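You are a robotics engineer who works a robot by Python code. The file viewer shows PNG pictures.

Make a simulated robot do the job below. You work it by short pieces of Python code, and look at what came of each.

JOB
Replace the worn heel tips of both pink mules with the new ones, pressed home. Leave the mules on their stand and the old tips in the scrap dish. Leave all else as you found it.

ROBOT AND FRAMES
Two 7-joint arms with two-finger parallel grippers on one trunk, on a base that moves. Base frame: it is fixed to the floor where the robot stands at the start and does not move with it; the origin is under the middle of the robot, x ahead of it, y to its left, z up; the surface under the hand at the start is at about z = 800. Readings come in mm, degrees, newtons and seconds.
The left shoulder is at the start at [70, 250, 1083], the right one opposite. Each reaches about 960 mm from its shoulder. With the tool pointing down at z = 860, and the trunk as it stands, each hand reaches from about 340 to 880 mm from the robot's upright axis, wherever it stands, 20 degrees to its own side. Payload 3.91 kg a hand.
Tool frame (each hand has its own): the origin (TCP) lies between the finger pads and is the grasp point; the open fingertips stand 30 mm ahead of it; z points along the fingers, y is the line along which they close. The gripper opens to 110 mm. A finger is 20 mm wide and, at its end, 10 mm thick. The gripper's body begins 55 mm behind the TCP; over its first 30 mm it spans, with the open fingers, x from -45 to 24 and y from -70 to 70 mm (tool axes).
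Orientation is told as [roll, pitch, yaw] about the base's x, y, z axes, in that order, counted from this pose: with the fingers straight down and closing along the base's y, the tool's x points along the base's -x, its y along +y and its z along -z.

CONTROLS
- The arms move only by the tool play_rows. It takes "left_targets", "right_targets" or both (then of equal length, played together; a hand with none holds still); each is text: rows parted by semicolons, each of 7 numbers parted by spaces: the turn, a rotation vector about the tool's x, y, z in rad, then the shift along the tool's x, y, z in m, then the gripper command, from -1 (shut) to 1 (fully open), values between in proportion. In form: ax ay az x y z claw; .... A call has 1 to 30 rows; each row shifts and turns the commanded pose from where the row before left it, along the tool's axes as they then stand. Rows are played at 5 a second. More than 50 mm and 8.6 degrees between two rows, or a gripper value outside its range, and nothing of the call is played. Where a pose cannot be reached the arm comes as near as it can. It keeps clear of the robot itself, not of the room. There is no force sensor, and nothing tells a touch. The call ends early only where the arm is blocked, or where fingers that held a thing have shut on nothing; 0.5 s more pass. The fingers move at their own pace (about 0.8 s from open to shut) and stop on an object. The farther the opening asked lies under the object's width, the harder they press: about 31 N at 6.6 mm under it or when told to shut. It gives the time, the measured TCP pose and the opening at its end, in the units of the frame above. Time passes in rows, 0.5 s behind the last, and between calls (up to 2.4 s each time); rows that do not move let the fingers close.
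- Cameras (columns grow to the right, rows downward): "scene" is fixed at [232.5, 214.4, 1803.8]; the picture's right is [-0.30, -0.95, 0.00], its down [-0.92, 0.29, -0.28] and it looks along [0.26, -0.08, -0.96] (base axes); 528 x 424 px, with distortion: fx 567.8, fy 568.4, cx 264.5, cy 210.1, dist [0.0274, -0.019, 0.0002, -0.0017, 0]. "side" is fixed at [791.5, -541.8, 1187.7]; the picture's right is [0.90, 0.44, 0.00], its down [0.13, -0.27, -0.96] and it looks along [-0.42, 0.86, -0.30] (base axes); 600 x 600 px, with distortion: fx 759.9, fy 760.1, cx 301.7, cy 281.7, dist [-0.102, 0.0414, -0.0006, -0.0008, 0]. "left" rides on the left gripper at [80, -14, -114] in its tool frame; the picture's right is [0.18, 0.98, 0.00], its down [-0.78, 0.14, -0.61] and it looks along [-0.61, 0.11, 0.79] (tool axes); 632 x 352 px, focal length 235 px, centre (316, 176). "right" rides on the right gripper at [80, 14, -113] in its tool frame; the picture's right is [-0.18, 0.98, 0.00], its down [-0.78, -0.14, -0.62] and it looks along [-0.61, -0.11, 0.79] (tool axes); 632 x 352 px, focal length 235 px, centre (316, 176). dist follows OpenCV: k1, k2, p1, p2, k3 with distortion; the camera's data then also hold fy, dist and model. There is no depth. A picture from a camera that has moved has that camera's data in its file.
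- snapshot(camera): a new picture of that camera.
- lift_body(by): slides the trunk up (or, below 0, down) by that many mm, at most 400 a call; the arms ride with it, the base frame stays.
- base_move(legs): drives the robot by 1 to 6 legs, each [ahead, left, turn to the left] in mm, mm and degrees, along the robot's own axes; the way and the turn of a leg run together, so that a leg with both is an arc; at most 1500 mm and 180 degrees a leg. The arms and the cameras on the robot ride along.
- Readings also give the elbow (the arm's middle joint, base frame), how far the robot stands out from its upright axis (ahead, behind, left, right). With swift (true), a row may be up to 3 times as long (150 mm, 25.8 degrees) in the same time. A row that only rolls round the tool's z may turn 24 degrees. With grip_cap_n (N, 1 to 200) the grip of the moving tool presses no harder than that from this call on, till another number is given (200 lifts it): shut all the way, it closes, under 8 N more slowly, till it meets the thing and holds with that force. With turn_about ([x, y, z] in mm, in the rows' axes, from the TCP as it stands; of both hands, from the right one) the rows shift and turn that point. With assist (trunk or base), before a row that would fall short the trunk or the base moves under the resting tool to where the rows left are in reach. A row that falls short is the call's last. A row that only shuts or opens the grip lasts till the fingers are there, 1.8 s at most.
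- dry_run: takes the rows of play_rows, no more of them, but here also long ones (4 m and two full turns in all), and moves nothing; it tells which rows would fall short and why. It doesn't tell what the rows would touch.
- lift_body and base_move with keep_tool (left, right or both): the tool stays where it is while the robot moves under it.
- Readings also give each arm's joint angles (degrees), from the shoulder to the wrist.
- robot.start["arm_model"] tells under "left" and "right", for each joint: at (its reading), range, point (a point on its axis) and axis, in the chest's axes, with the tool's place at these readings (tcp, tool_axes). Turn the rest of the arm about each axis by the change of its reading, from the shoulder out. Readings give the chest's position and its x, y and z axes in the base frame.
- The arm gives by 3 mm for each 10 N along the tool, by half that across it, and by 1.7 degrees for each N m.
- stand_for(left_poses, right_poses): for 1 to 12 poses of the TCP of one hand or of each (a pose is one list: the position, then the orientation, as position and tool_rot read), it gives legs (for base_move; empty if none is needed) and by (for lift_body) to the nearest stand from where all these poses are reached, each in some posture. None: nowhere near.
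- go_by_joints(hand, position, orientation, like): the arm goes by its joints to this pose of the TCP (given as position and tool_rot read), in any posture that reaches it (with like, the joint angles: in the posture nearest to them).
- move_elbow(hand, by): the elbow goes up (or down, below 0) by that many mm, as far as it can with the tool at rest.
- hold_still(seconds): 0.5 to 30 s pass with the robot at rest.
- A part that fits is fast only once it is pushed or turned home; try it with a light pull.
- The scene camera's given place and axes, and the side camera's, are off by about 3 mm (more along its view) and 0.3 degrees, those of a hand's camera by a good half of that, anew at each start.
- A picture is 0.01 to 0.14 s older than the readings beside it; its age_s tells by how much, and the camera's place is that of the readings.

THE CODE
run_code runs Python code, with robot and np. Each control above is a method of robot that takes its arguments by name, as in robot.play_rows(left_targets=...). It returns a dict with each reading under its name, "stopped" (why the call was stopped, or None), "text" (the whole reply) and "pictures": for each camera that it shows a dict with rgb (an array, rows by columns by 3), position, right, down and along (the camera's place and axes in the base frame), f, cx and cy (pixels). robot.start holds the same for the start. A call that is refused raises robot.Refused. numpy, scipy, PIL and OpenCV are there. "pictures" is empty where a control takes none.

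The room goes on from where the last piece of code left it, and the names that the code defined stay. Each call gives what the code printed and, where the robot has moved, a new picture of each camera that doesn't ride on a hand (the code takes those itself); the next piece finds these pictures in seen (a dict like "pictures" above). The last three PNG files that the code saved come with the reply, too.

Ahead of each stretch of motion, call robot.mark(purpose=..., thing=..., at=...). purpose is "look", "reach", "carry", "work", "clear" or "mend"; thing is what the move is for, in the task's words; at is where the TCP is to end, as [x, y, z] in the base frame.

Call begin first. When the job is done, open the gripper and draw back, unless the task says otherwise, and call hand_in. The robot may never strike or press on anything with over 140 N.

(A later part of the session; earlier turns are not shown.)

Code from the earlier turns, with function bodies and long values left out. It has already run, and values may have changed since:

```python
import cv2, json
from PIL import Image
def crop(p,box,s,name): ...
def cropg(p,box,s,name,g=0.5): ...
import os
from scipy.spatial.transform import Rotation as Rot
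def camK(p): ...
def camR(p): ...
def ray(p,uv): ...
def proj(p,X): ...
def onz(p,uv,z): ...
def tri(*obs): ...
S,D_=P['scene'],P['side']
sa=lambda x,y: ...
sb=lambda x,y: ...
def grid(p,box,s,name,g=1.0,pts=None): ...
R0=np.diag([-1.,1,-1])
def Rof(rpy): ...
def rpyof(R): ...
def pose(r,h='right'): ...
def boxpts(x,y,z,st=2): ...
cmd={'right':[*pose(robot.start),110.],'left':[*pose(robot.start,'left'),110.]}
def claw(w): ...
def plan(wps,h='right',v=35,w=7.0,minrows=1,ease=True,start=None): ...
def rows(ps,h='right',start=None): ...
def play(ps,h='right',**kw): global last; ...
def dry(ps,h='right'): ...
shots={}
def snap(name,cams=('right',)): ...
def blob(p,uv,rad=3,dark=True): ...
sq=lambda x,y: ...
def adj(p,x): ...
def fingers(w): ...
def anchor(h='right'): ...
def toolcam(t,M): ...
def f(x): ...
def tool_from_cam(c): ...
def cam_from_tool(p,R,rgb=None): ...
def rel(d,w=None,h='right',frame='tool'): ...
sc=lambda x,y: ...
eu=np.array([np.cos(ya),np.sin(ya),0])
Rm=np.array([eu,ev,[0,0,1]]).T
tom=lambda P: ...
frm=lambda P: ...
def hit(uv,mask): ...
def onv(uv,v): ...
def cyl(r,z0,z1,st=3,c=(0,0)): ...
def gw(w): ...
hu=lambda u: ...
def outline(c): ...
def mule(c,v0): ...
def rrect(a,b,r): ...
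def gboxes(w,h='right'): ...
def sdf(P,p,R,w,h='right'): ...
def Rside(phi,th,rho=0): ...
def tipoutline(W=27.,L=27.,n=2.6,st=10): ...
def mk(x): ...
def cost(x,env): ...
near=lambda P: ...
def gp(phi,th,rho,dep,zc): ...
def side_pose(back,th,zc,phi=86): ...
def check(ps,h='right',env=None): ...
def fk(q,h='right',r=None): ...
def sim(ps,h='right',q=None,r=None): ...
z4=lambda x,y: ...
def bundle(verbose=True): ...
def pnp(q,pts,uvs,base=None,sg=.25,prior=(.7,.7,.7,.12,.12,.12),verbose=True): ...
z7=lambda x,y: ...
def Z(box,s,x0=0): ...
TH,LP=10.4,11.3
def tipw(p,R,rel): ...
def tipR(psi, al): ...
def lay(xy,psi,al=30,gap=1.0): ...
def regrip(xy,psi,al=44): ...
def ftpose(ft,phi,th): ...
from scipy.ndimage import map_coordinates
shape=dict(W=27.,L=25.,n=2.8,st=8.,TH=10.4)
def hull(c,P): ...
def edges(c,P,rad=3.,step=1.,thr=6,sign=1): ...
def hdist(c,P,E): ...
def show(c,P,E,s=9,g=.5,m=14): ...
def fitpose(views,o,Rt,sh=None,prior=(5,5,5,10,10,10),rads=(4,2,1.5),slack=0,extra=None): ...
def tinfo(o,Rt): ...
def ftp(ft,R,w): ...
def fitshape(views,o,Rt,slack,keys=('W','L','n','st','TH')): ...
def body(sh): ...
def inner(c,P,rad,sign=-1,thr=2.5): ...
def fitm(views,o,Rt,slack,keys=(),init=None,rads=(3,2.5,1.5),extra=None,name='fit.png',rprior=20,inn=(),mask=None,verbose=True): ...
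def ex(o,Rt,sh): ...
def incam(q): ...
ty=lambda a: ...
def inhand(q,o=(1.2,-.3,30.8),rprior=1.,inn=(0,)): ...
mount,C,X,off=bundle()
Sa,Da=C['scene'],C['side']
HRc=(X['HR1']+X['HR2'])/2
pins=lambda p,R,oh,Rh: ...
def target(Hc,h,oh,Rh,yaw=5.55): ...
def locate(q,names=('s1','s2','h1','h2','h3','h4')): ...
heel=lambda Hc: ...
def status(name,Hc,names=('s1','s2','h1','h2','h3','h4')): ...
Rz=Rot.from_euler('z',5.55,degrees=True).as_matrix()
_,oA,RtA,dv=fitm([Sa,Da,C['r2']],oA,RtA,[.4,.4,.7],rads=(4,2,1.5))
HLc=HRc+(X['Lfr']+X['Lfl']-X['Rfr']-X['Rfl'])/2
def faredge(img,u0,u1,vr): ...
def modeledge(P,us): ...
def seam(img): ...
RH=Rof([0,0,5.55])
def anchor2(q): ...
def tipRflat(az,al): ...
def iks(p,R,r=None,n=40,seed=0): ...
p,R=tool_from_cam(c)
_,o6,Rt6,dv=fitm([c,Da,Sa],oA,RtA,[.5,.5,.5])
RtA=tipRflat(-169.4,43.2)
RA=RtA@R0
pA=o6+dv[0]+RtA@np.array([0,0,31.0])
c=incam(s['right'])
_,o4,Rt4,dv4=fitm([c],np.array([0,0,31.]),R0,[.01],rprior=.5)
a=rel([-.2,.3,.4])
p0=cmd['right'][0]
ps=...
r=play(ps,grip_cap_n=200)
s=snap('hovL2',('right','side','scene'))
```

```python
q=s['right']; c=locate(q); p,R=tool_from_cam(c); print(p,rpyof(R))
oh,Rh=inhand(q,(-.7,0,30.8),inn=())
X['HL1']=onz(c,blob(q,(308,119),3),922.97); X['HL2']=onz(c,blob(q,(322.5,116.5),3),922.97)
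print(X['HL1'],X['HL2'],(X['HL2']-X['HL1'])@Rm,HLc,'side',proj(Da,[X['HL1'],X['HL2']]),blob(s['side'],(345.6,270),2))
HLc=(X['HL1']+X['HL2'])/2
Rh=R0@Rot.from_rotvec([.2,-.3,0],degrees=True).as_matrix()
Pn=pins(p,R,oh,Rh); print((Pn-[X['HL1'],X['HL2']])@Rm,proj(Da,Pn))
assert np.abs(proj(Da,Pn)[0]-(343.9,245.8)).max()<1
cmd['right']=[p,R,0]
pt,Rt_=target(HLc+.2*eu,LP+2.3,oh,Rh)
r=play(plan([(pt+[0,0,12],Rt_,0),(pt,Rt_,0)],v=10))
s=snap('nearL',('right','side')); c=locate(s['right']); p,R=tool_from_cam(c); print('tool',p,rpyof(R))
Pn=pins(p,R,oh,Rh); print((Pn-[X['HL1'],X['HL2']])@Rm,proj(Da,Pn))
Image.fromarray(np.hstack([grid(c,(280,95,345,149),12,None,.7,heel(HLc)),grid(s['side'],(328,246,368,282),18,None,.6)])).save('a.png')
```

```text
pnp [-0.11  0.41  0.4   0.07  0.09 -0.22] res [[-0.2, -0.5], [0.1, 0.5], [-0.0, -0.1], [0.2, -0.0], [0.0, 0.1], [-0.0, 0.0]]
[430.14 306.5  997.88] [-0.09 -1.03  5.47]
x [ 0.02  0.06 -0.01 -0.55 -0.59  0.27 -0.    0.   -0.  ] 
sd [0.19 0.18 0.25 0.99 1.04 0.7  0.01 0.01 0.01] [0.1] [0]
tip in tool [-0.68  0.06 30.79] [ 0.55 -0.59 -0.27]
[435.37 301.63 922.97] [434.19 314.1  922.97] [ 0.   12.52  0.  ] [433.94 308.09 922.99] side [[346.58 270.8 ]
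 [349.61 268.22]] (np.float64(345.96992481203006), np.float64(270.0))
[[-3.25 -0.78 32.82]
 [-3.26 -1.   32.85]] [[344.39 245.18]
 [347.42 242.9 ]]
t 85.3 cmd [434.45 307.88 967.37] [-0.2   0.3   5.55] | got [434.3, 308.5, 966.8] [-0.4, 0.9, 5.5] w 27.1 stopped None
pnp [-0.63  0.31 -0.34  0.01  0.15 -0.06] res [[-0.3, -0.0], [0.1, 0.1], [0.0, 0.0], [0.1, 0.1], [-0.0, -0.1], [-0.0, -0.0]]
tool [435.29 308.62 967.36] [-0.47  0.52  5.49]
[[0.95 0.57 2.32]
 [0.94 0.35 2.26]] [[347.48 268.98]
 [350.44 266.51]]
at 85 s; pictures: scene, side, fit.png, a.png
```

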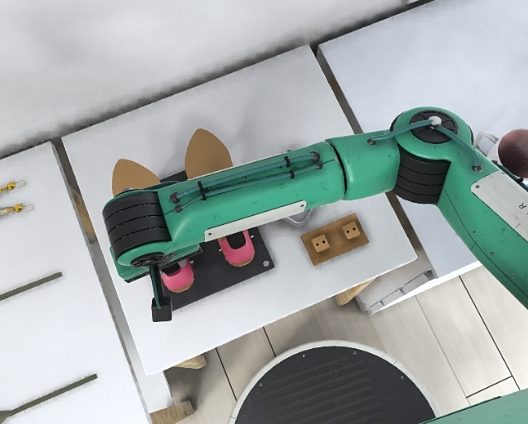

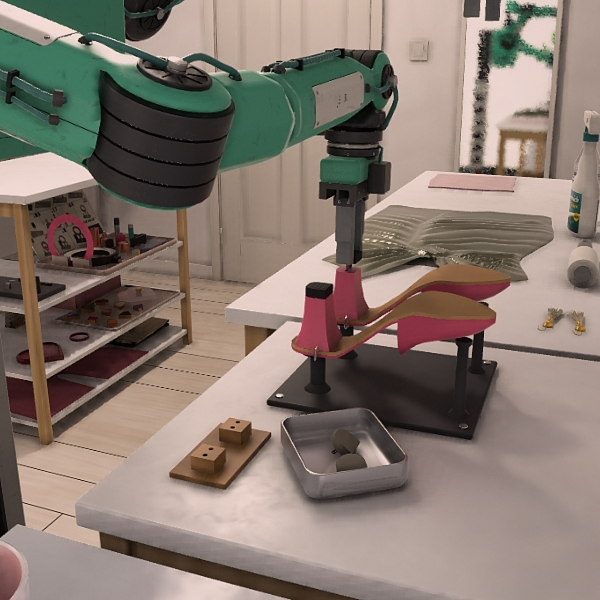

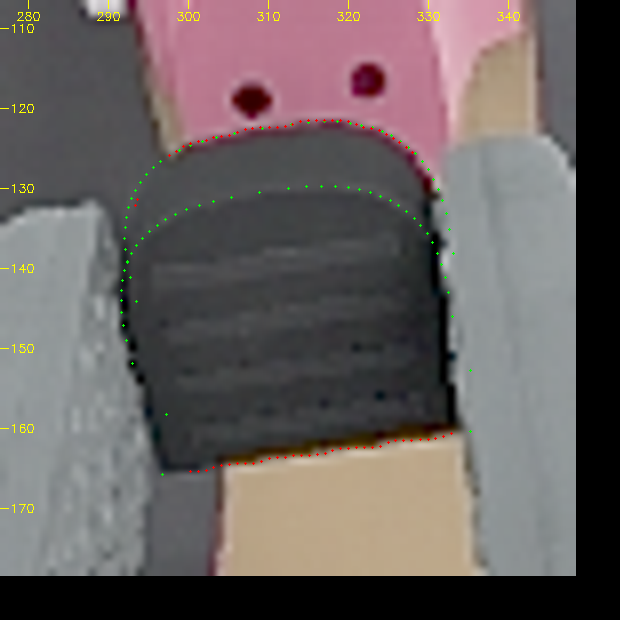

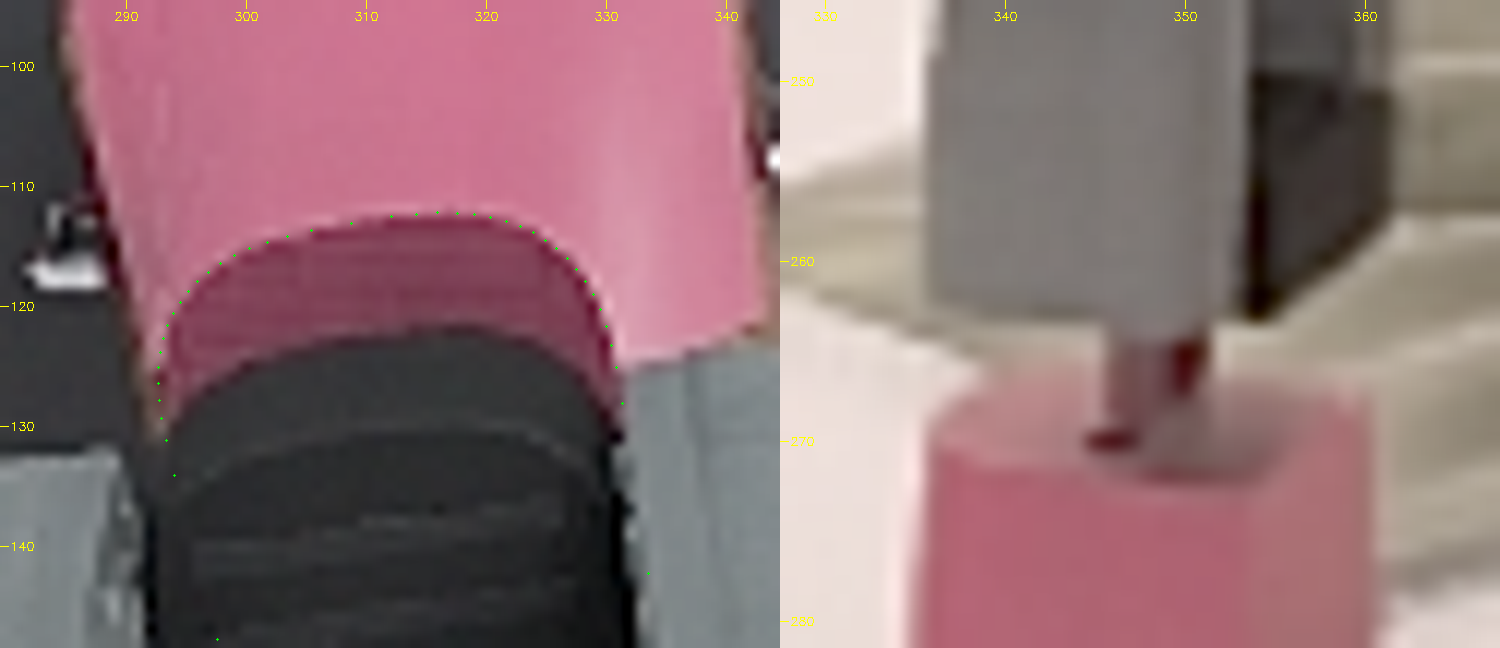

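```python
robot.mark(purpose='work',thing='new heel tip into the left mule',at=target(HLc,0,oh,Rh)[0].round(0).tolist())
cmd['right'][0]=p
a=p+Rm@np.array([-1.05,-.45,-.5]); Rc=cmd['right'][1]
r=play([[a,Rc,0],[a-[0,0,1],Rc,0],[a-[0,0,2.4],Rc,0],[a-[0,0,4.2],Rc,0],[a-[0,0,6.5],Rc,0]])
s,p,R=status('inL1',HLc)
```

```text
t 86.5 cmd [434.29 308.08 960.36] [-0.2   0.3   5.55] | got [432.8, 308.2, 962.1] [-0.1, 1.0, 5.7] w 27.1 stopped None
pnp [-0.43  0.13 -0.1   0.    0.11 -0.11] res [[-0.1, -0.2], [0.1, 0.2], [0.0, -0.1], [-0.1, -0.1], [0.1, 0.0], [0.0, 0.1]]
tool [433.55 307.96 963.41] [-0.29  0.59  5.63] tip origin rel. heel (if not slipped) [-0.85  0.12  9.64]
at 87 s; pictures: scene, side, a.png
```

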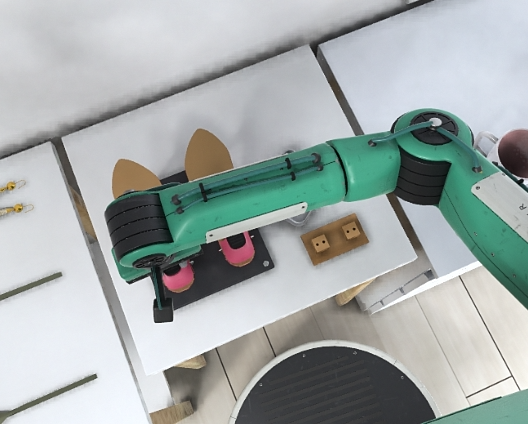

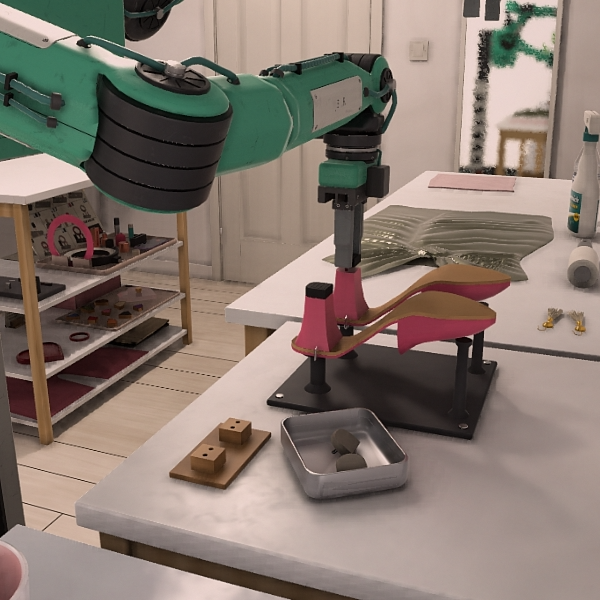

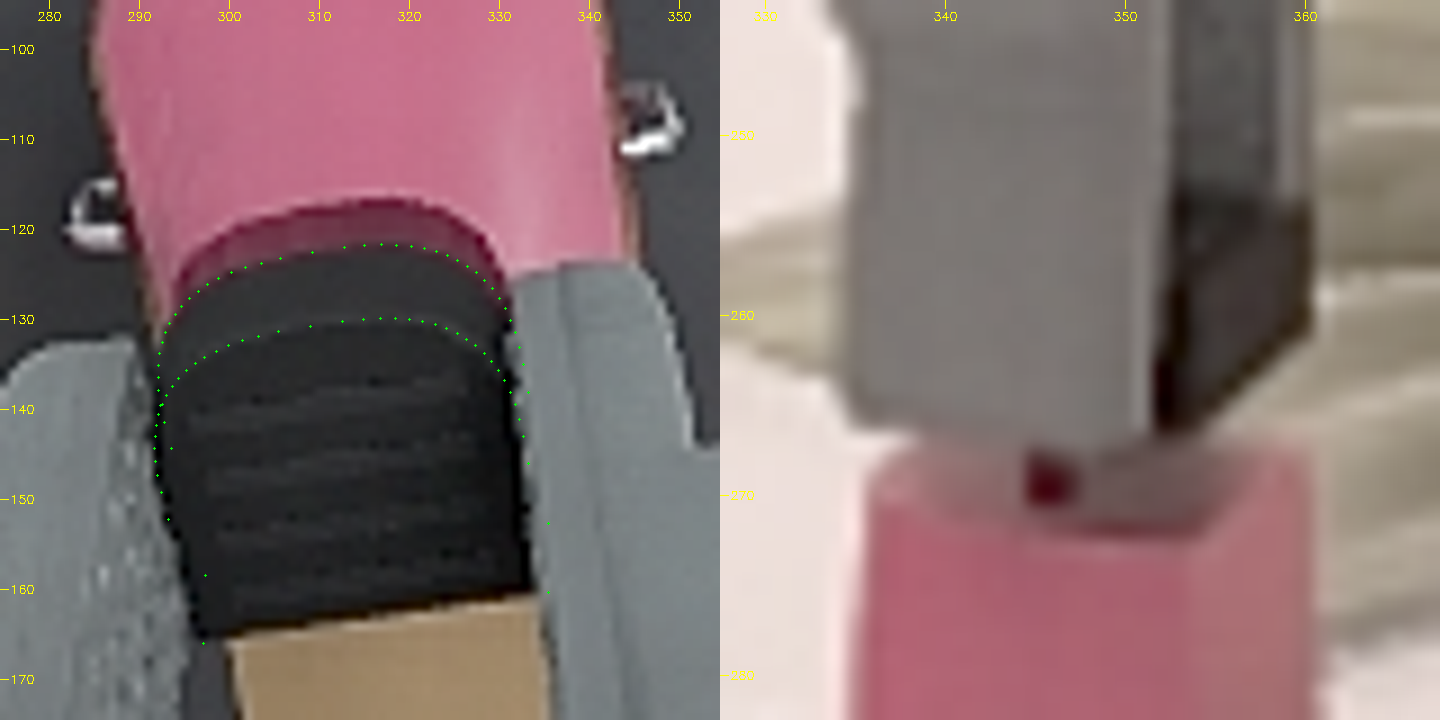

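```python
a=cmd['right'][0]+.5*eu
r=play([[a-[0,0,z],Rc,0] for z in (1,3,5,7)])
s,p,R=status('inL2',HLc)
```

```text
t 87.6 cmd [434.79 308.12 953.36] [-0.2   0.3   5.55] | got [433.6, 307.6, 960.0] [-0.3, 1.2, 5.8] w 27.1 stopped None
pnp [-0.02  0.87 -0.4   0.05  0.07 -0.15] res [[-0.4, -0.6], [0.3, 0.4], [-0.1, 0.0], [-0.0, 0.0], [0.1, 0.1], [0.0, -0.0]]
tool [433.79 308.34 959.7 ] [-0.33  0.59  5.55] tip origin rel. heel (if not slipped) [-0.57  0.45  5.93]
at 88 s; pictures: scene, side, a.png
```

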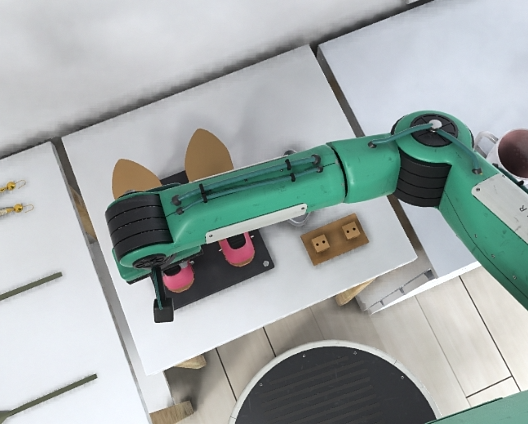

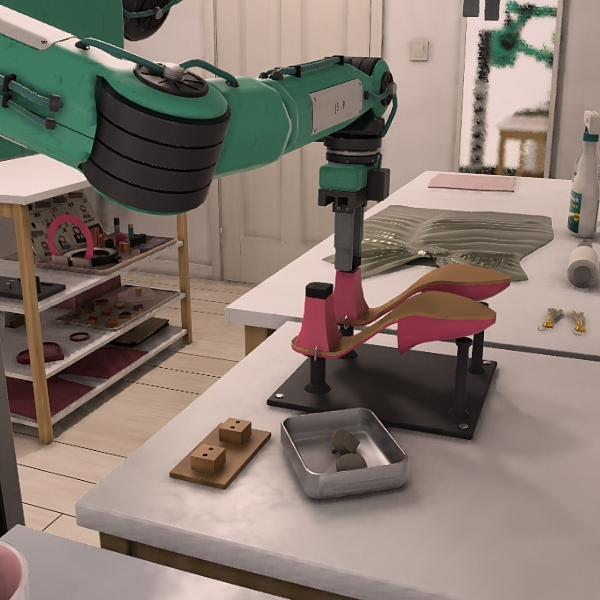

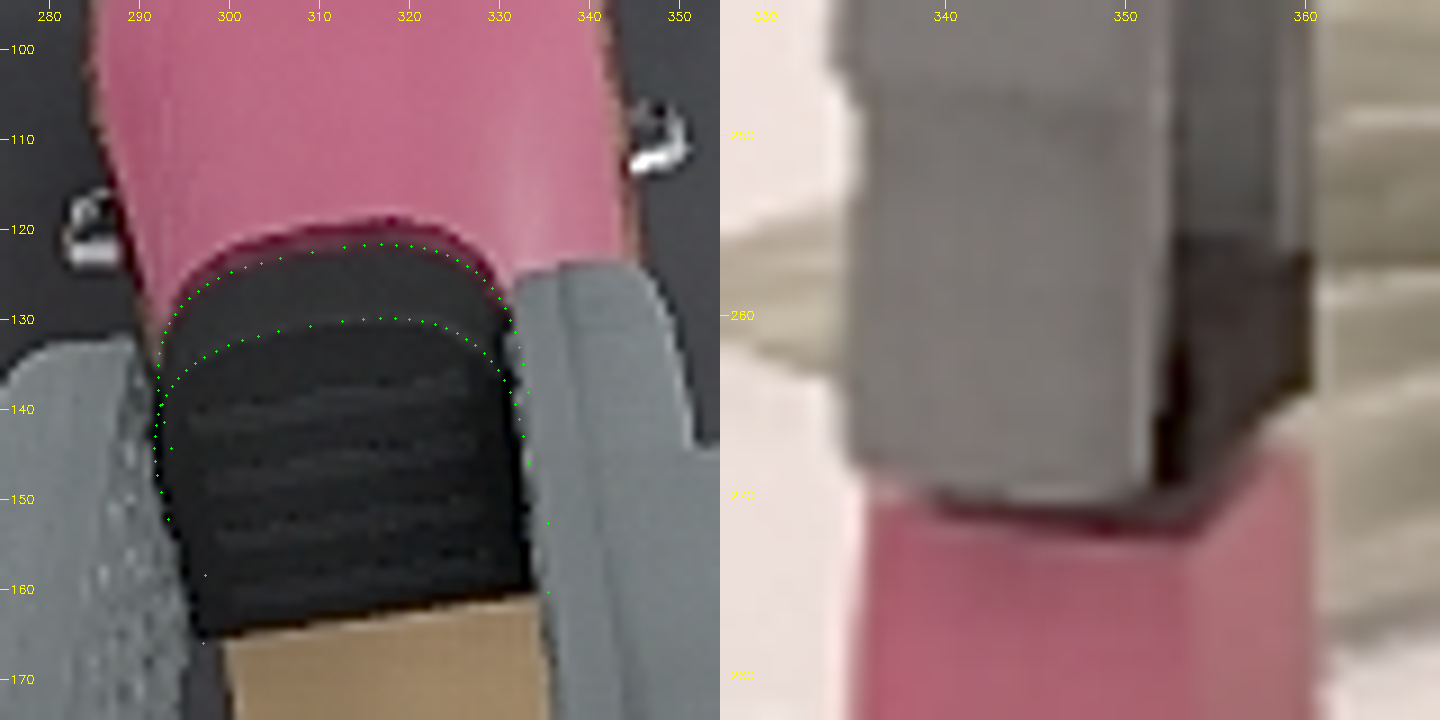

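```python
r=play(plan([rel([0,0,-16],frame='base')],v=2.7,ease=False))
s,p,R=status('inL3',HLc)
```

```text
t 89.0 cmd [434.79 308.12 937.36] [-0.2   0.3   5.55] | got [432.6, 307.9, 952.4] [0.0, 0.4, 5.6] w 27.5 stopped None
pnp [ 0.6   0.6  -0.24  0.05 -0.07 -0.09] res [[-0.4, 0.1], [0.2, 0.0], [0.0, 0.1], [0.1, 0.0], [0.0, -0.0], [-0.0, -0.1]]
tool [432.94 308.57 952.7 ] [-0.19 -0.09  5.62] tip origin rel. heel (if not slipped) [-1.03  0.84 -1.07]
at 89 s; pictures: scene, side, a.png
```

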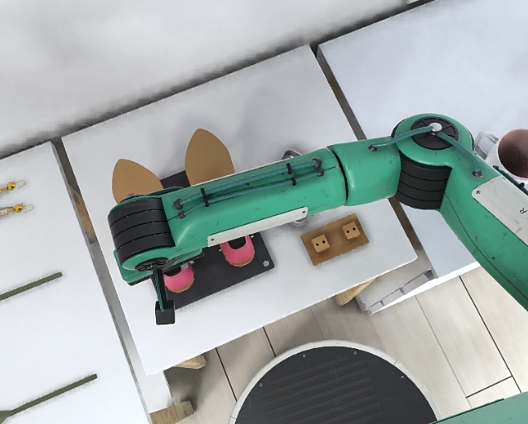

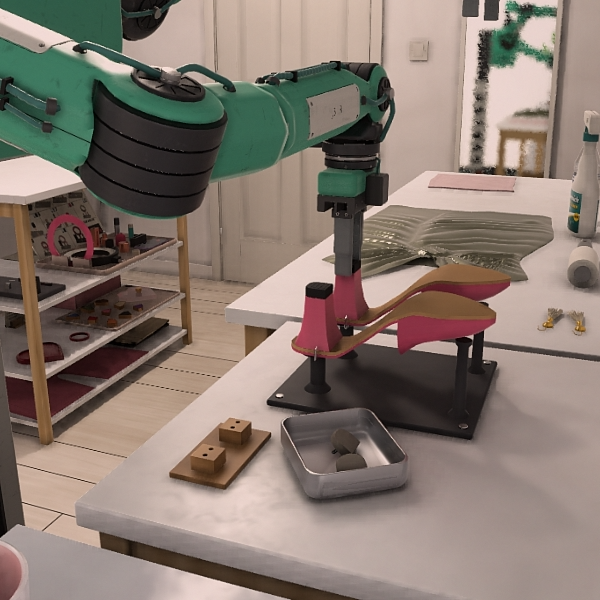

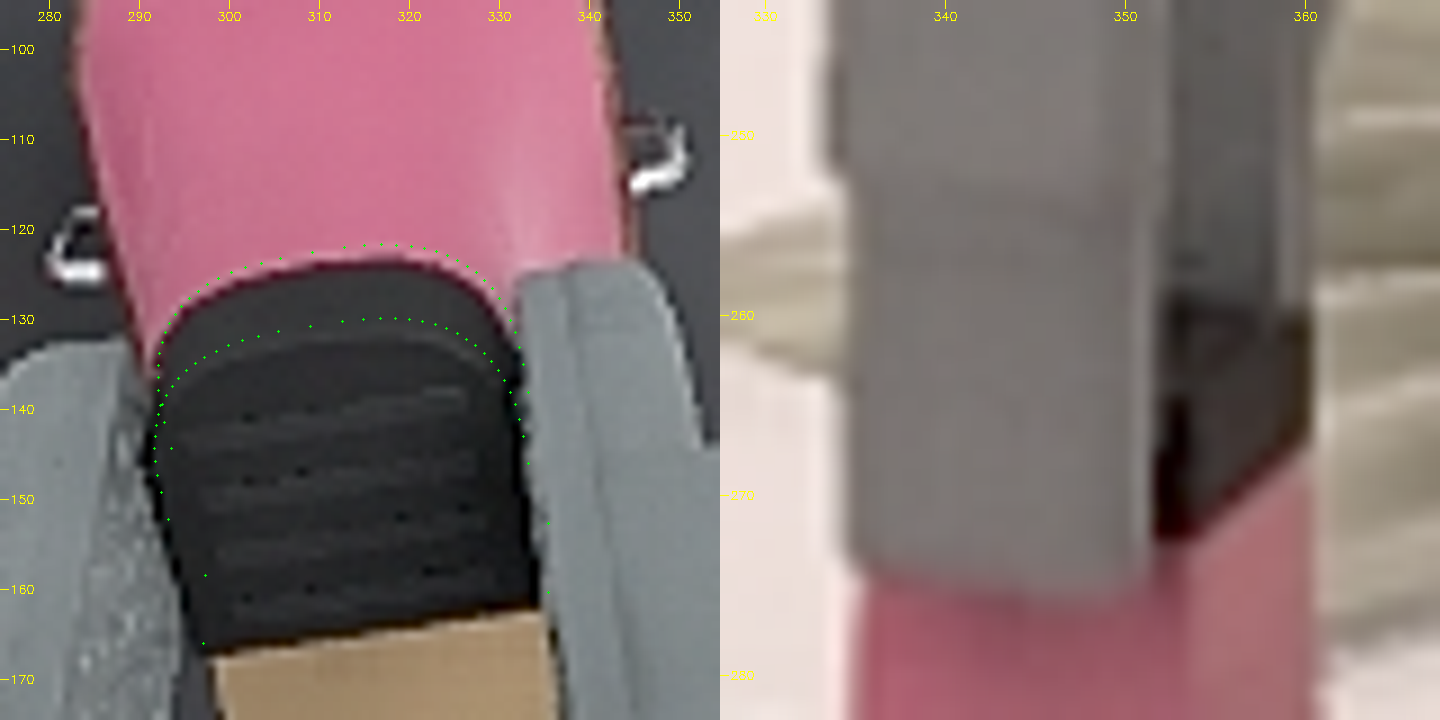

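```python
robot.mark(purpose='work',thing='new heel tip of the left mule, light pull',at=[435,308,957])
a=cmd['right'][0].copy()-.8*eu
r=play([[np.r_[a[:2],z],Rc,0] for z in (943,949,952.5)])
r=play([[np.r_[a[:2],z],Rc,0] for z in (952.7,953,954,956,958,959)],grip_cap_n=6)
s,p,R=status('pullL2',HLc)
```

```text
t 90.0 cmd [433.99 308.05 952.5 ] [-0.2   0.3   5.55] | got [432.8, 307.9, 952.5] [-0.3, 0.7, 5.7] w 27.1 stopped None
t 91.6 cmd [433.99 308.05 959.  ] [-0.2   0.3   5.55] | got [433.4, 308.4, 952.7] [-0.1, 1.2, 5.6] w 27.7 stopped None
pnp [-0.21  0.42  0.19  0.05  0.07 -0.1 ] res [[-0.3, -0.5], [0.1, 0.3], [0.1, 0.0], [0.1, -0.1], [0.0, 0.0], [-0.0, 0.1]]
tool [434.02 308.   953.57] [-0.17  0.85  5.54] tip origin rel. heel (if not slipped) [-0.51  0.18 -0.2 ]
at 92 s; pictures: scene, side, a.png
```

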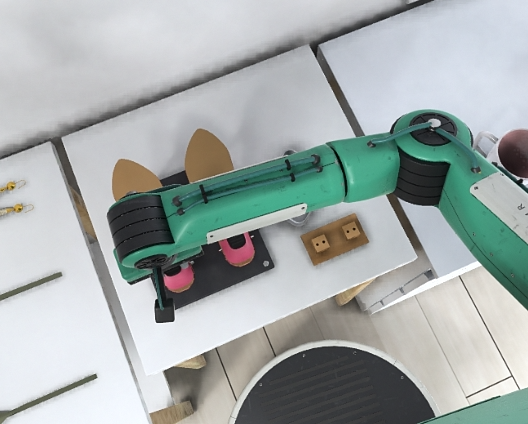

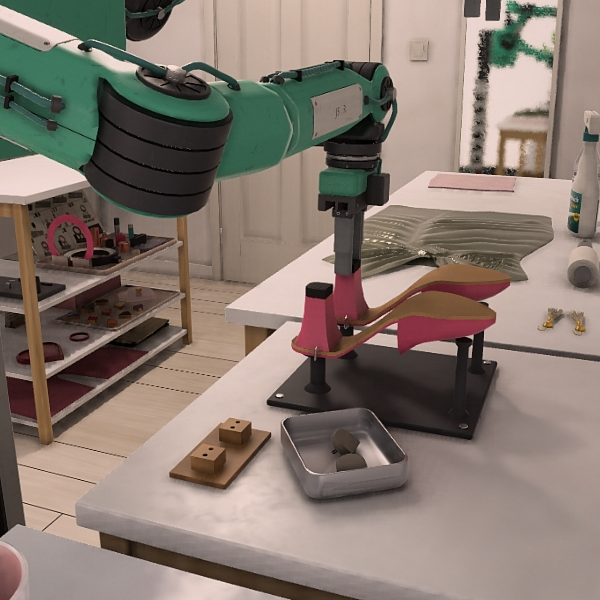

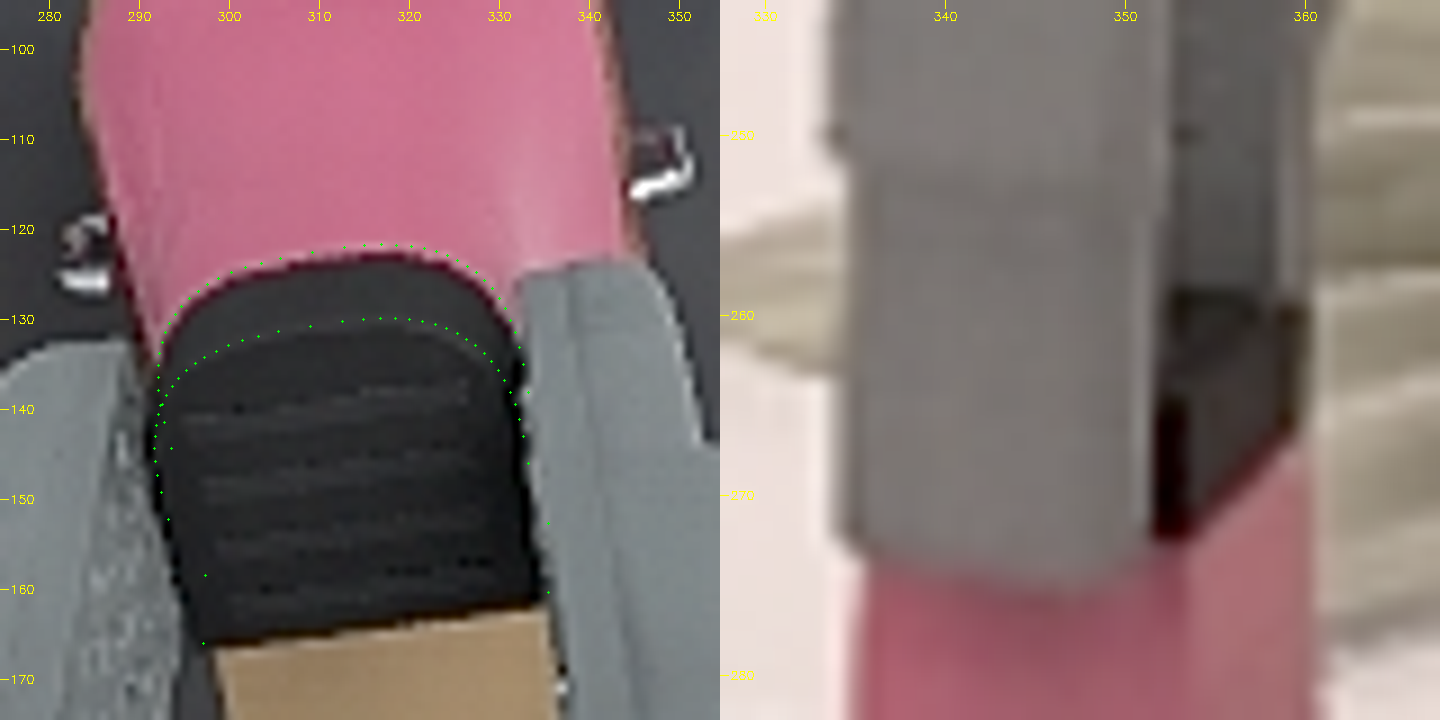

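```python
robot.mark(purpose='clear',thing='new heel tip of the left mule',at=[425,265,1060])
a=cmd['right'][0].copy(); a[2]=954
r=play([[a,Rc,0],[a,Rc,46]]+plan([(a+[0,0,35],RH,60),(np.array([425,265,1060.]),RH,110)],v=28,start=[a,Rc,46]))
s=snap('done',('right','side','scene')); c=locate(s['right']); p,R=tool_from_cam(c); print(p,rpyof(R))
sdv=adj(s['side'],off['side'])
for nm,H in (('R',HRc),('L',HLc)):
    _,o5,Rt5,_=fitm([c,sdv],H+[0,0,.6],Rz,[.05,.05],rads=(2,1.5),rprior=2,verbose=False); print(nm,o5,(o5-H)@Rm,Rot.from_matrix(Rz.T@Rt5).as_rotvec(degrees=True))
os.remove('fit.png')
Image.fromarray(np.hstack([grid(s['side'],(295,250,370,310),10,None,.6),grid(D_,(295,250,370,310),10,None,.6)])).save('a.png')
grid(c,(100,0,460,220),4,'b.png',.7)
def seamL(img):
    a=img['rgb'].astype(float); g=a[...,0]-a[...,1]; out=[]
    for u in range(339,352):
        col=g[266:278,u]; lo,hi=col[:2].mean(),col[-3:].mean(); out.append(277.5-((col-lo)/(hi-lo)).sum())
    return np.array(out)
print('seam old-new px: left',(seamL(D_)-seamL(s['side'])).mean(),'right',(seam(D_)-seam(s['side'])).mean())
Image.fromarray(np.hstack([cv2.resize(S['rgb'],None,fx=1.6,fy=1.6),cv2.resize(s['scene']['rgb'],None,fx=1.6,fy=1.6)])).save('c.png')
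```

```text
t 93.9 cmd [ 425.  265. 1060.] [0.   0.   5.55] | got [424.8, 265.6, 1059.6] [-0.2, 0.7, 5.6] w 109.8 stopped None
pnp [ 0.2   0.44 -0.26  0.06  0.09 -0.11] res [[-0.1, -0.1], [0.1, 0.2], [0.2, -0.1], [0.2, -0.2], [-1.6, 1.2], [0.2, -0.2]]
[ 425.05  266.18 1059.24] [-0.29  0.28  5.53]
R [445.17 198.94 923.56] [ 0.45 -0.05  0.59] [-0.81  0.69 -0.14]
L [434.34 308.28 923.84] [-0.4   0.45  0.87] [ 0.56  0.18 -0.63]
seam old-new px: left 0.031004751656264665 right 0.15087934459294652
at 94 s; pictures: scene, side, a.png, b.png, c.png
```

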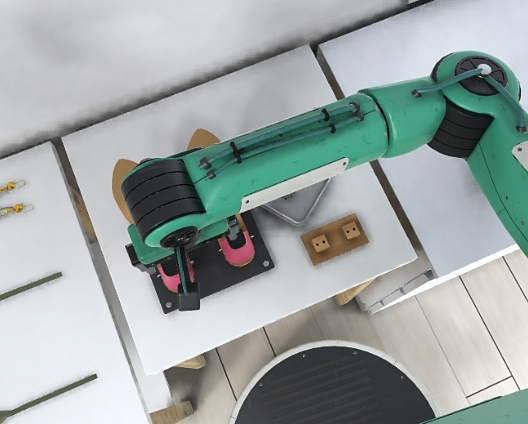

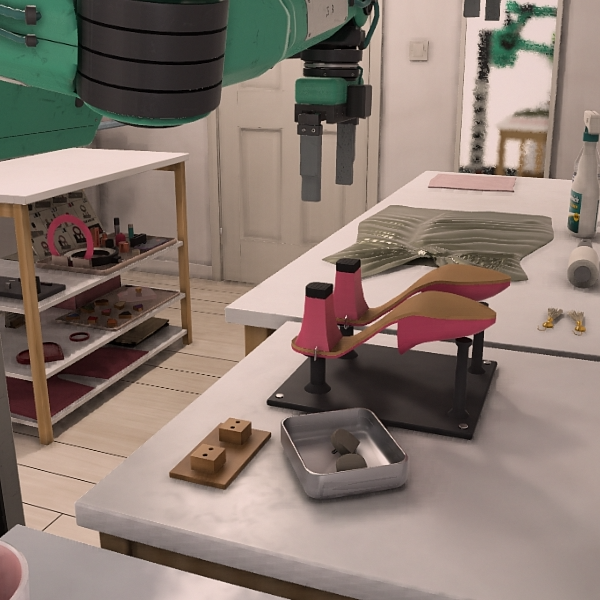

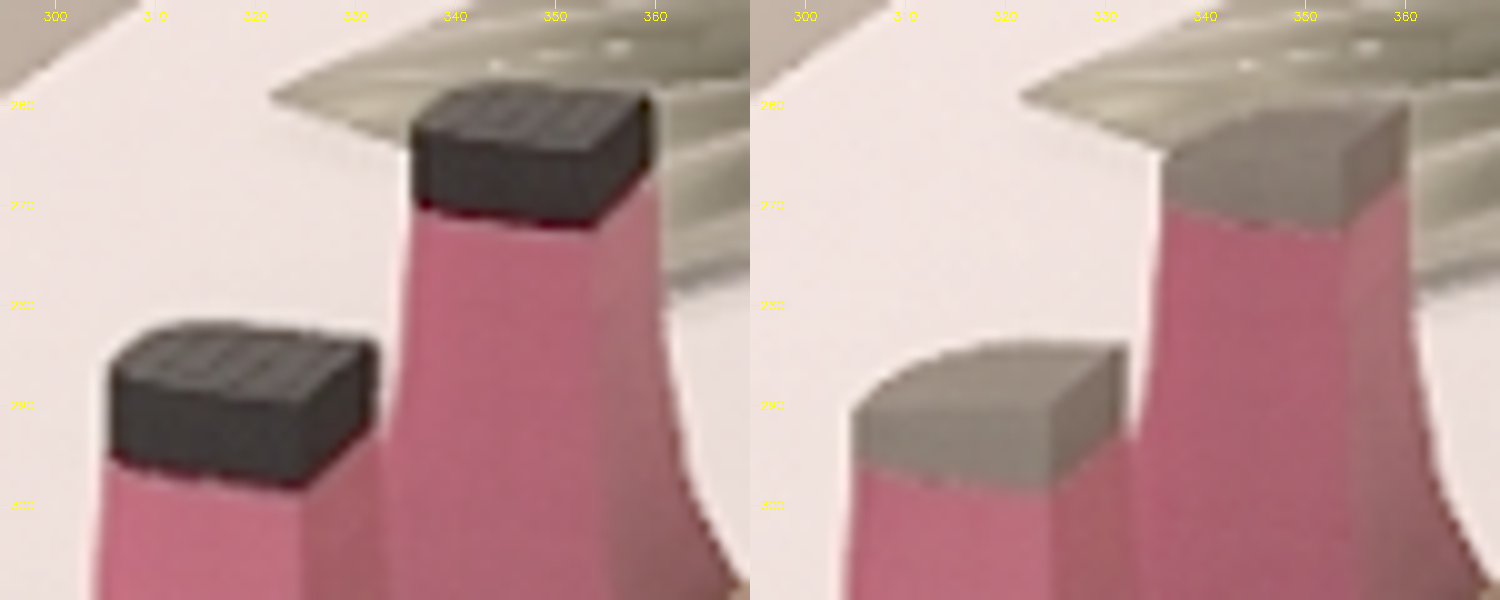

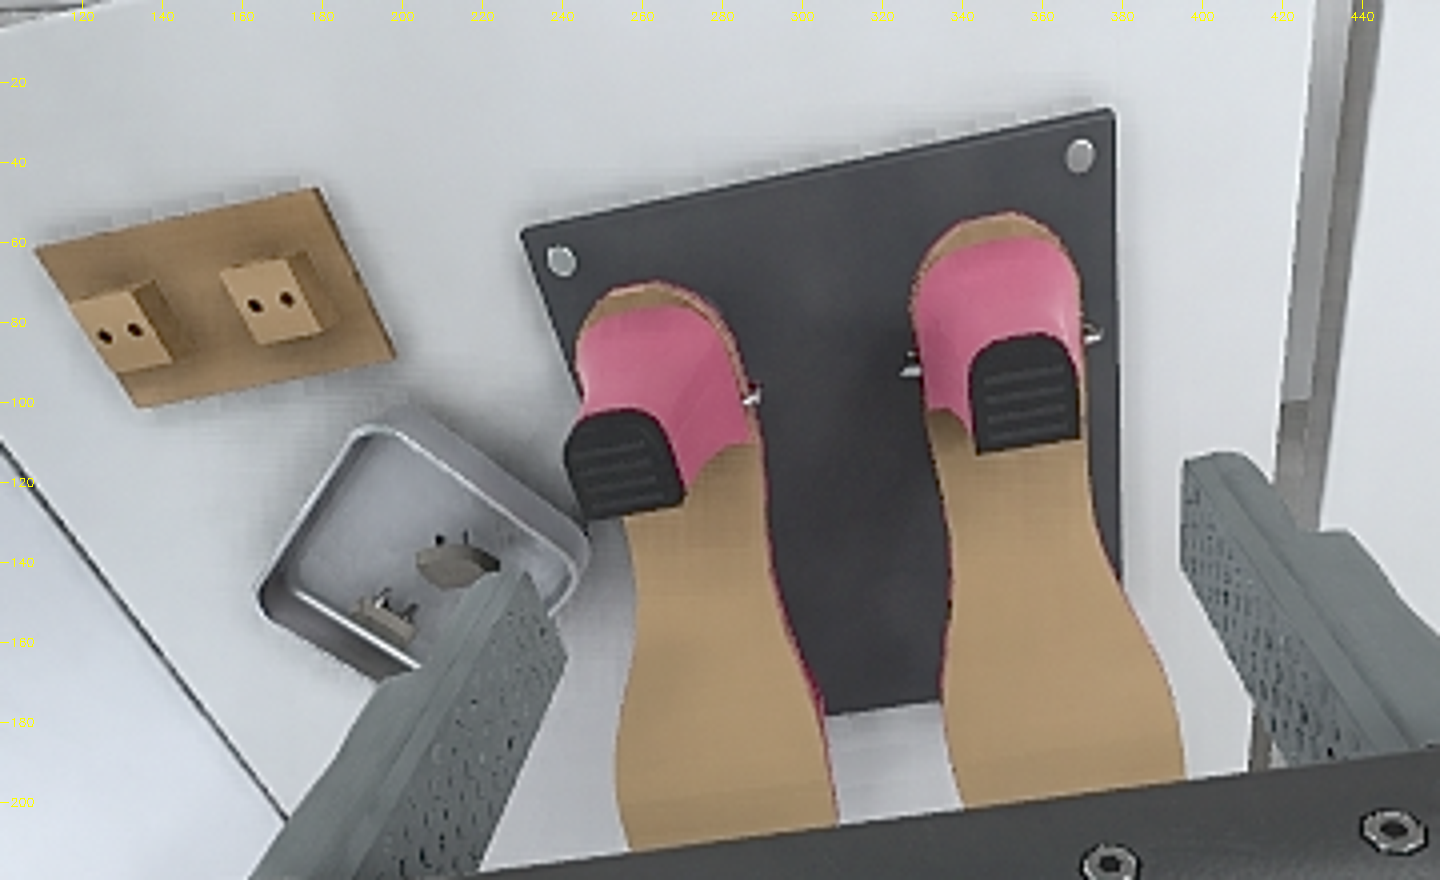

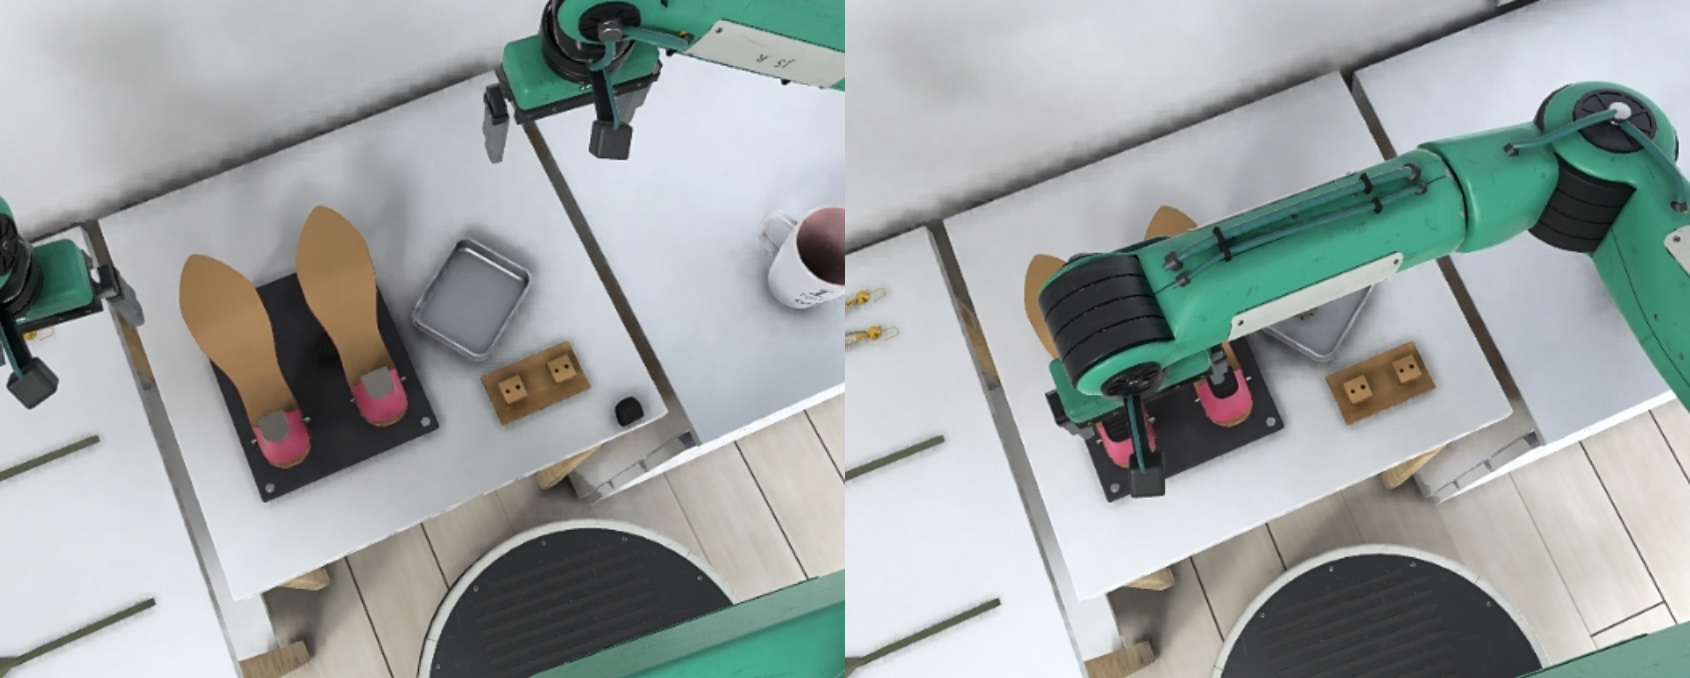

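```python
def edge(img,us,vr,ch=1,sign=-1):
    g=img['rgb'].astype(float)[...,ch]; out=[]
    for u in us:
        k=np.arange(*vr,.02); v=map_coordinates(g[:,u],[k],order=3); out.append(k[np.argmax(sign*np.gradient(v))])
    return np.array(out)
for k in ('inL3','pullL2','done'): print(k,'top',edge(shots[k]['side'],range(354,359),(257,262)).mean(),'seam',edge(shots[k]['side'],range(354,359),(266,275),0,1).mean())
for k in ('inR3','inR4','pullR2','done'): print(k,'top',edge(shots[k]['side'],range(326,331),(280,286)).mean(),'seam',edge(shots[k]['side'],range(326,331),(291,300),0,1).mean())
us=np.arange(342,359); Bd=body(shape)@Rz.T+np.array([434.34,308.28,923.5])
print('bare',edge(shots['hovL2']['side'],us,(263,269))-modeledge(Bd[:43],us))
print('new ',edge(shots['done']['side'],us,(255,261))-modeledge(Bd[43:],us))
Image.fromarray(np.hstack([grid(shots[k]['side'],(345,252,365,278),22,None,.6) for k in ('inL3','pullL2','done')])).save('a.png')
```

```text
inL3 top 259.45599999999774 seam 270.8599999999956
pullL2 top 258.7359999999984 seam 270.4799999999959
done top 258.6359999999985 seam 270.4919999999959
inR3 top 282.81999999999744 seam 295.6879999999957
inR4 top 282.8919999999974 seam 295.91199999999554
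pullR2 top 282.8399999999974 seam 295.89999999999554
done top 282.8359999999974 seam 295.79999999999563
bare [ 1.67  1.    1.2   3.26  3.25  3.21  1.33  1.29  1.13  1.39 -0.85 -0.92
 -1.14  0.93  0.87  2.24  1.8 ]
new  [-0.36 -0.49 -0.8  -0.45 -0.37 -0.41 -0.44 -0.42 -2.55  0.19  0.09 -0.05
 -0.11 -0.15 -0.23 -0.27 -0.01]
at 94 s; pictures: a.png
```

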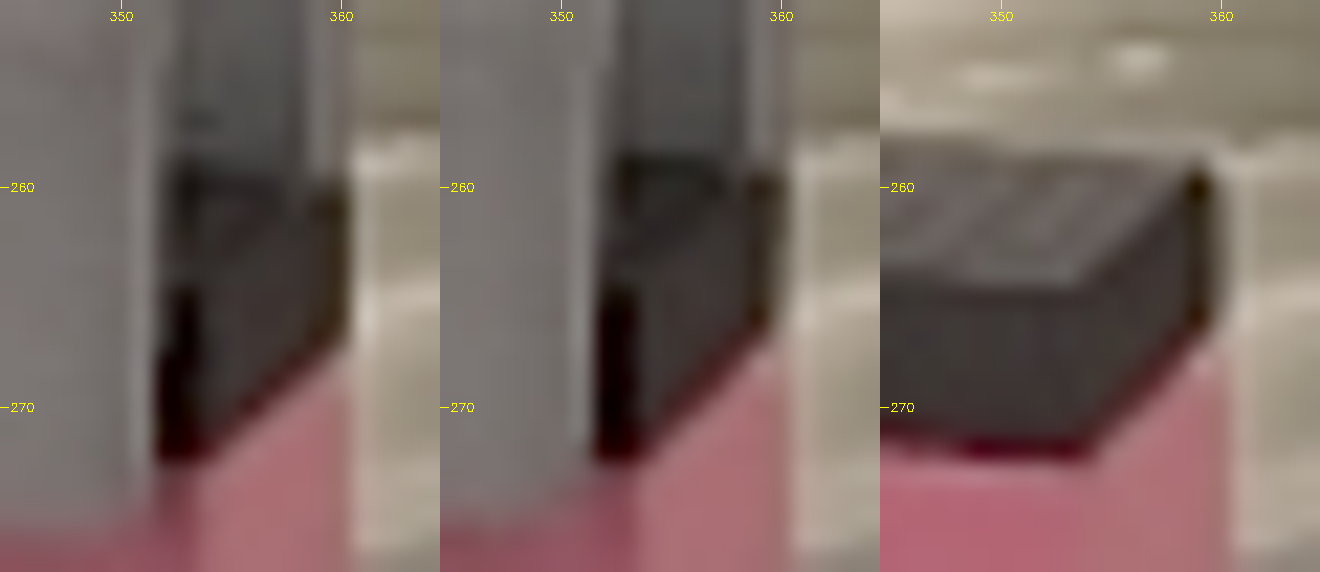

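```python
cmd['right']=[p,R,110]
tL=np.array([434.34,308.28,964.0])-.6*eu
robot.mark(purpose='work',thing='new heel tip of the left mule, pressed home again',at=tL.round(0).tolist())
ps=plan([(tL+[-1,-6,40],RH,0),(tL+[0,0,5],RH,0)],v=24)
r=play(ps+[[tL+[0,0,z],RH,0] for z in (2,-1,-4,-8,-12,-15,-18)],grip_cap_n=200)
s=snap('pressL',('right','side')); c=locate(s['right']); p,R=tool_from_cam(c); print(p,rpyof(R))
robot.mark(purpose='clear',thing='new heel tip of the left mule',at=(tL+[0,0,36]).round(0).tolist())
r=play([[tL+[0,0,z],RH,0] for z in (-11,-4,3,16,30,36)])
s=snap('done2',('right','side'))
for k in ('inL3','pullL2','done','done2'): print(k,'top',edge(shots[k]['side'],range(354,359),(257,262)).mean(),'seam',edge(shots[k]['side'],range(354,359),(266,275),0,1).mean())
for k in ('done','done2'): print('new ',edge(shots[k]['side'],us,(256.5,261))-modeledge(Bd[43:],us))
Image.fromarray(np.hstack([grid(shots[k]['side'],(333,252,365,278),18,None,.6) for k in ('done','pressL','done2')])).save('a.png')
```

```text
t 96.9 cmd [433.74 308.22 946.  ] [0.   0.   5.55] | got [433.7, 308.0, 964.4] [0.2, 0.1, 5.7] w 0.1 stopped None
pnp [ 0.24 -0.01 -0.4  -0.04 -0.   -0.07] res [[-0.3, -0.4], [0.2, 0.2], [0.0, -0.1], [0.0, -0.1], [0.2, 0.2], [-0.1, 0.0]]
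[434.39 307.72 965.16] [ 0.19 -0.3   5.59]
t 98.4 cmd [ 433.74  308.22 1000.  ] [0.   0.   5.55] | got [434.1, 307.6, 1000.0] [0.1, 0.4, 5.6] w 0.1 stopped None
inL3 top 259.45599999999774 seam 270.8599999999956
pullL2 top 258.7359999999984 seam 270.4799999999959
done top 258.6359999999985 seam 270.4919999999959
done2 top 259.203999999998 seam 270.73599999999567
new  [-0.36 -0.49 -0.8  -0.45 -0.37 -0.41 -0.44 -0.42 -0.03  0.19  0.09 -0.05
 -0.11 -0.15 -0.23 -0.27 -0.01]
new  [0.24 0.39 0.54 0.51 0.47 0.43 0.42 0.38 0.29 0.27 0.21 0.09 0.05 0.37
 0.53 0.53 0.59]
at 98 s; pictures: scene, side, a.png
```

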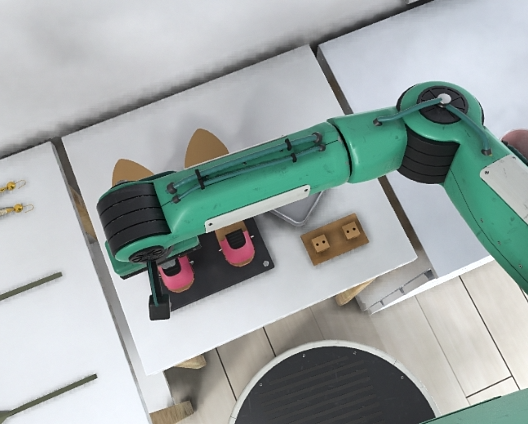

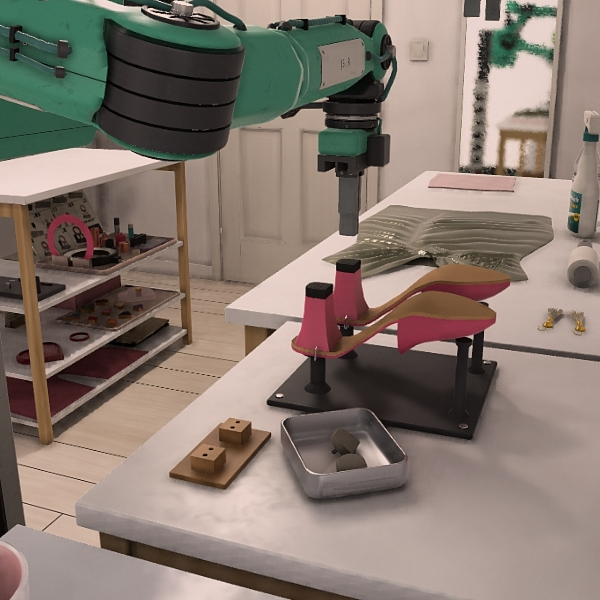

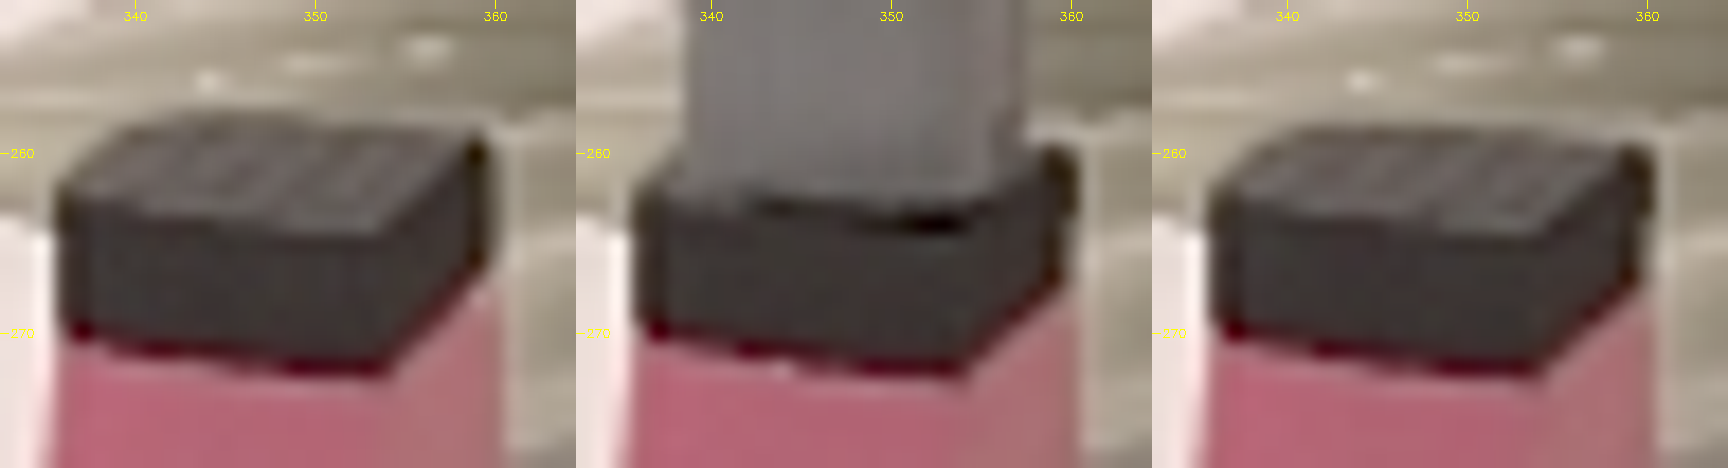

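```python
c=locate(s['right']); p,R=tool_from_cam(c); cmd['right']=[p,R,0]
tR=np.array([445.17,198.94,964.0])-.6*eu
robot.mark(purpose='work',thing='new heel tip of the right mule, pressed home',at=tR.round(0).tolist())
ps=plan([(tR+[-1,10,26],RH,0),(tR+[0,0,5],RH,0)],v=26)
r=play(ps+[[tR+[0,0,z],RH,0] for z in (2,-1,-4,-8,-12,-15,-18)])
robot.mark(purpose='clear',thing='both mules',at=[440,150,1070])
st=[tR+[0,0,3],RH,0]
r=play([[tR+[0,0,z],RH,0] for z in (-11,-4,3)]+plan([(tR+[0,0,35],RH,0),(np.array([440,150,1070.]),RH,110)],v=24,start=st))
s=snap('done3',('right','side','scene'))
for k in ('done','done2','done3'): print(k,'R top',edge(shots[k]['side'],range(310,331),(279,286)).mean(),'L top',edge(shots[k]['side'],range(342,359),(256.5,261)).mean())
c=locate(s['right']); sdv=adj(s['side'],off['side'])
for nm,H in (('R',HRc),('L',HLc)):
    _,o5,Rt5,_=fitm([c,sdv],H+[0,0,.4],Rz,[.05,.05],rads=(2,1.5),rprior=2,verbose=False); print(nm,o5,Rot.from_matrix(Rz.T@Rt5).as_rotvec(degrees=True))
os.remove('fit.png')
Image.fromarray(np.hstack([grid(shots[k]['side'],(295,250,370,310),10,None,.6) for k in ('done','done3')])).save('a.png'); grid(c,(120,0,520,220),3,'b.png',.7);
```

```text
pnp [ 0.23  0.02  0.5   0.03 -0.01 -0.06] res [[0.0, -0.2], [-0.1, 0.1], [0.1, -0.0], [0.2, -0.0], [-0.4, 0.2], [0.1, -0.1]]
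t 101.3 cmd [444.57 198.88 946.  ] [0.   0.   5.55] | got [444.1, 198.8, 965.1] [0.1, 0.1, 5.7] w 0.1 stopped None
t 103.8 cmd [ 440.  150. 1070.] [0.   0.   5.55] | got [440.2, 149.4, 1071.0] [0.2, 0.2, 5.8] w 110.3 stopped None
done R top 282.1809523809495 L top 258.0647058823515
done2 R top 282.17904761904475 L top 258.6894117647039
done3 R top 282.4019047619017 L top 258.6941176470568
pnp [-1.08 -0.03 -0.27 -0.04  0.09 -0.08] res [[-0.7, 0.4], [0.3, -0.0], [-0.2, 0.0], [-0.2, 0.0], [-0.1, 0.0], [1.3, -0.6]]
R [444.92 199.44 923.22] [-1.07 -0.07 -0.21]
L [434.32 308.65 923.37] [-1.21  0.36 -0.01]
at 104 s; pictures: scene, side, a.png, b.png
```

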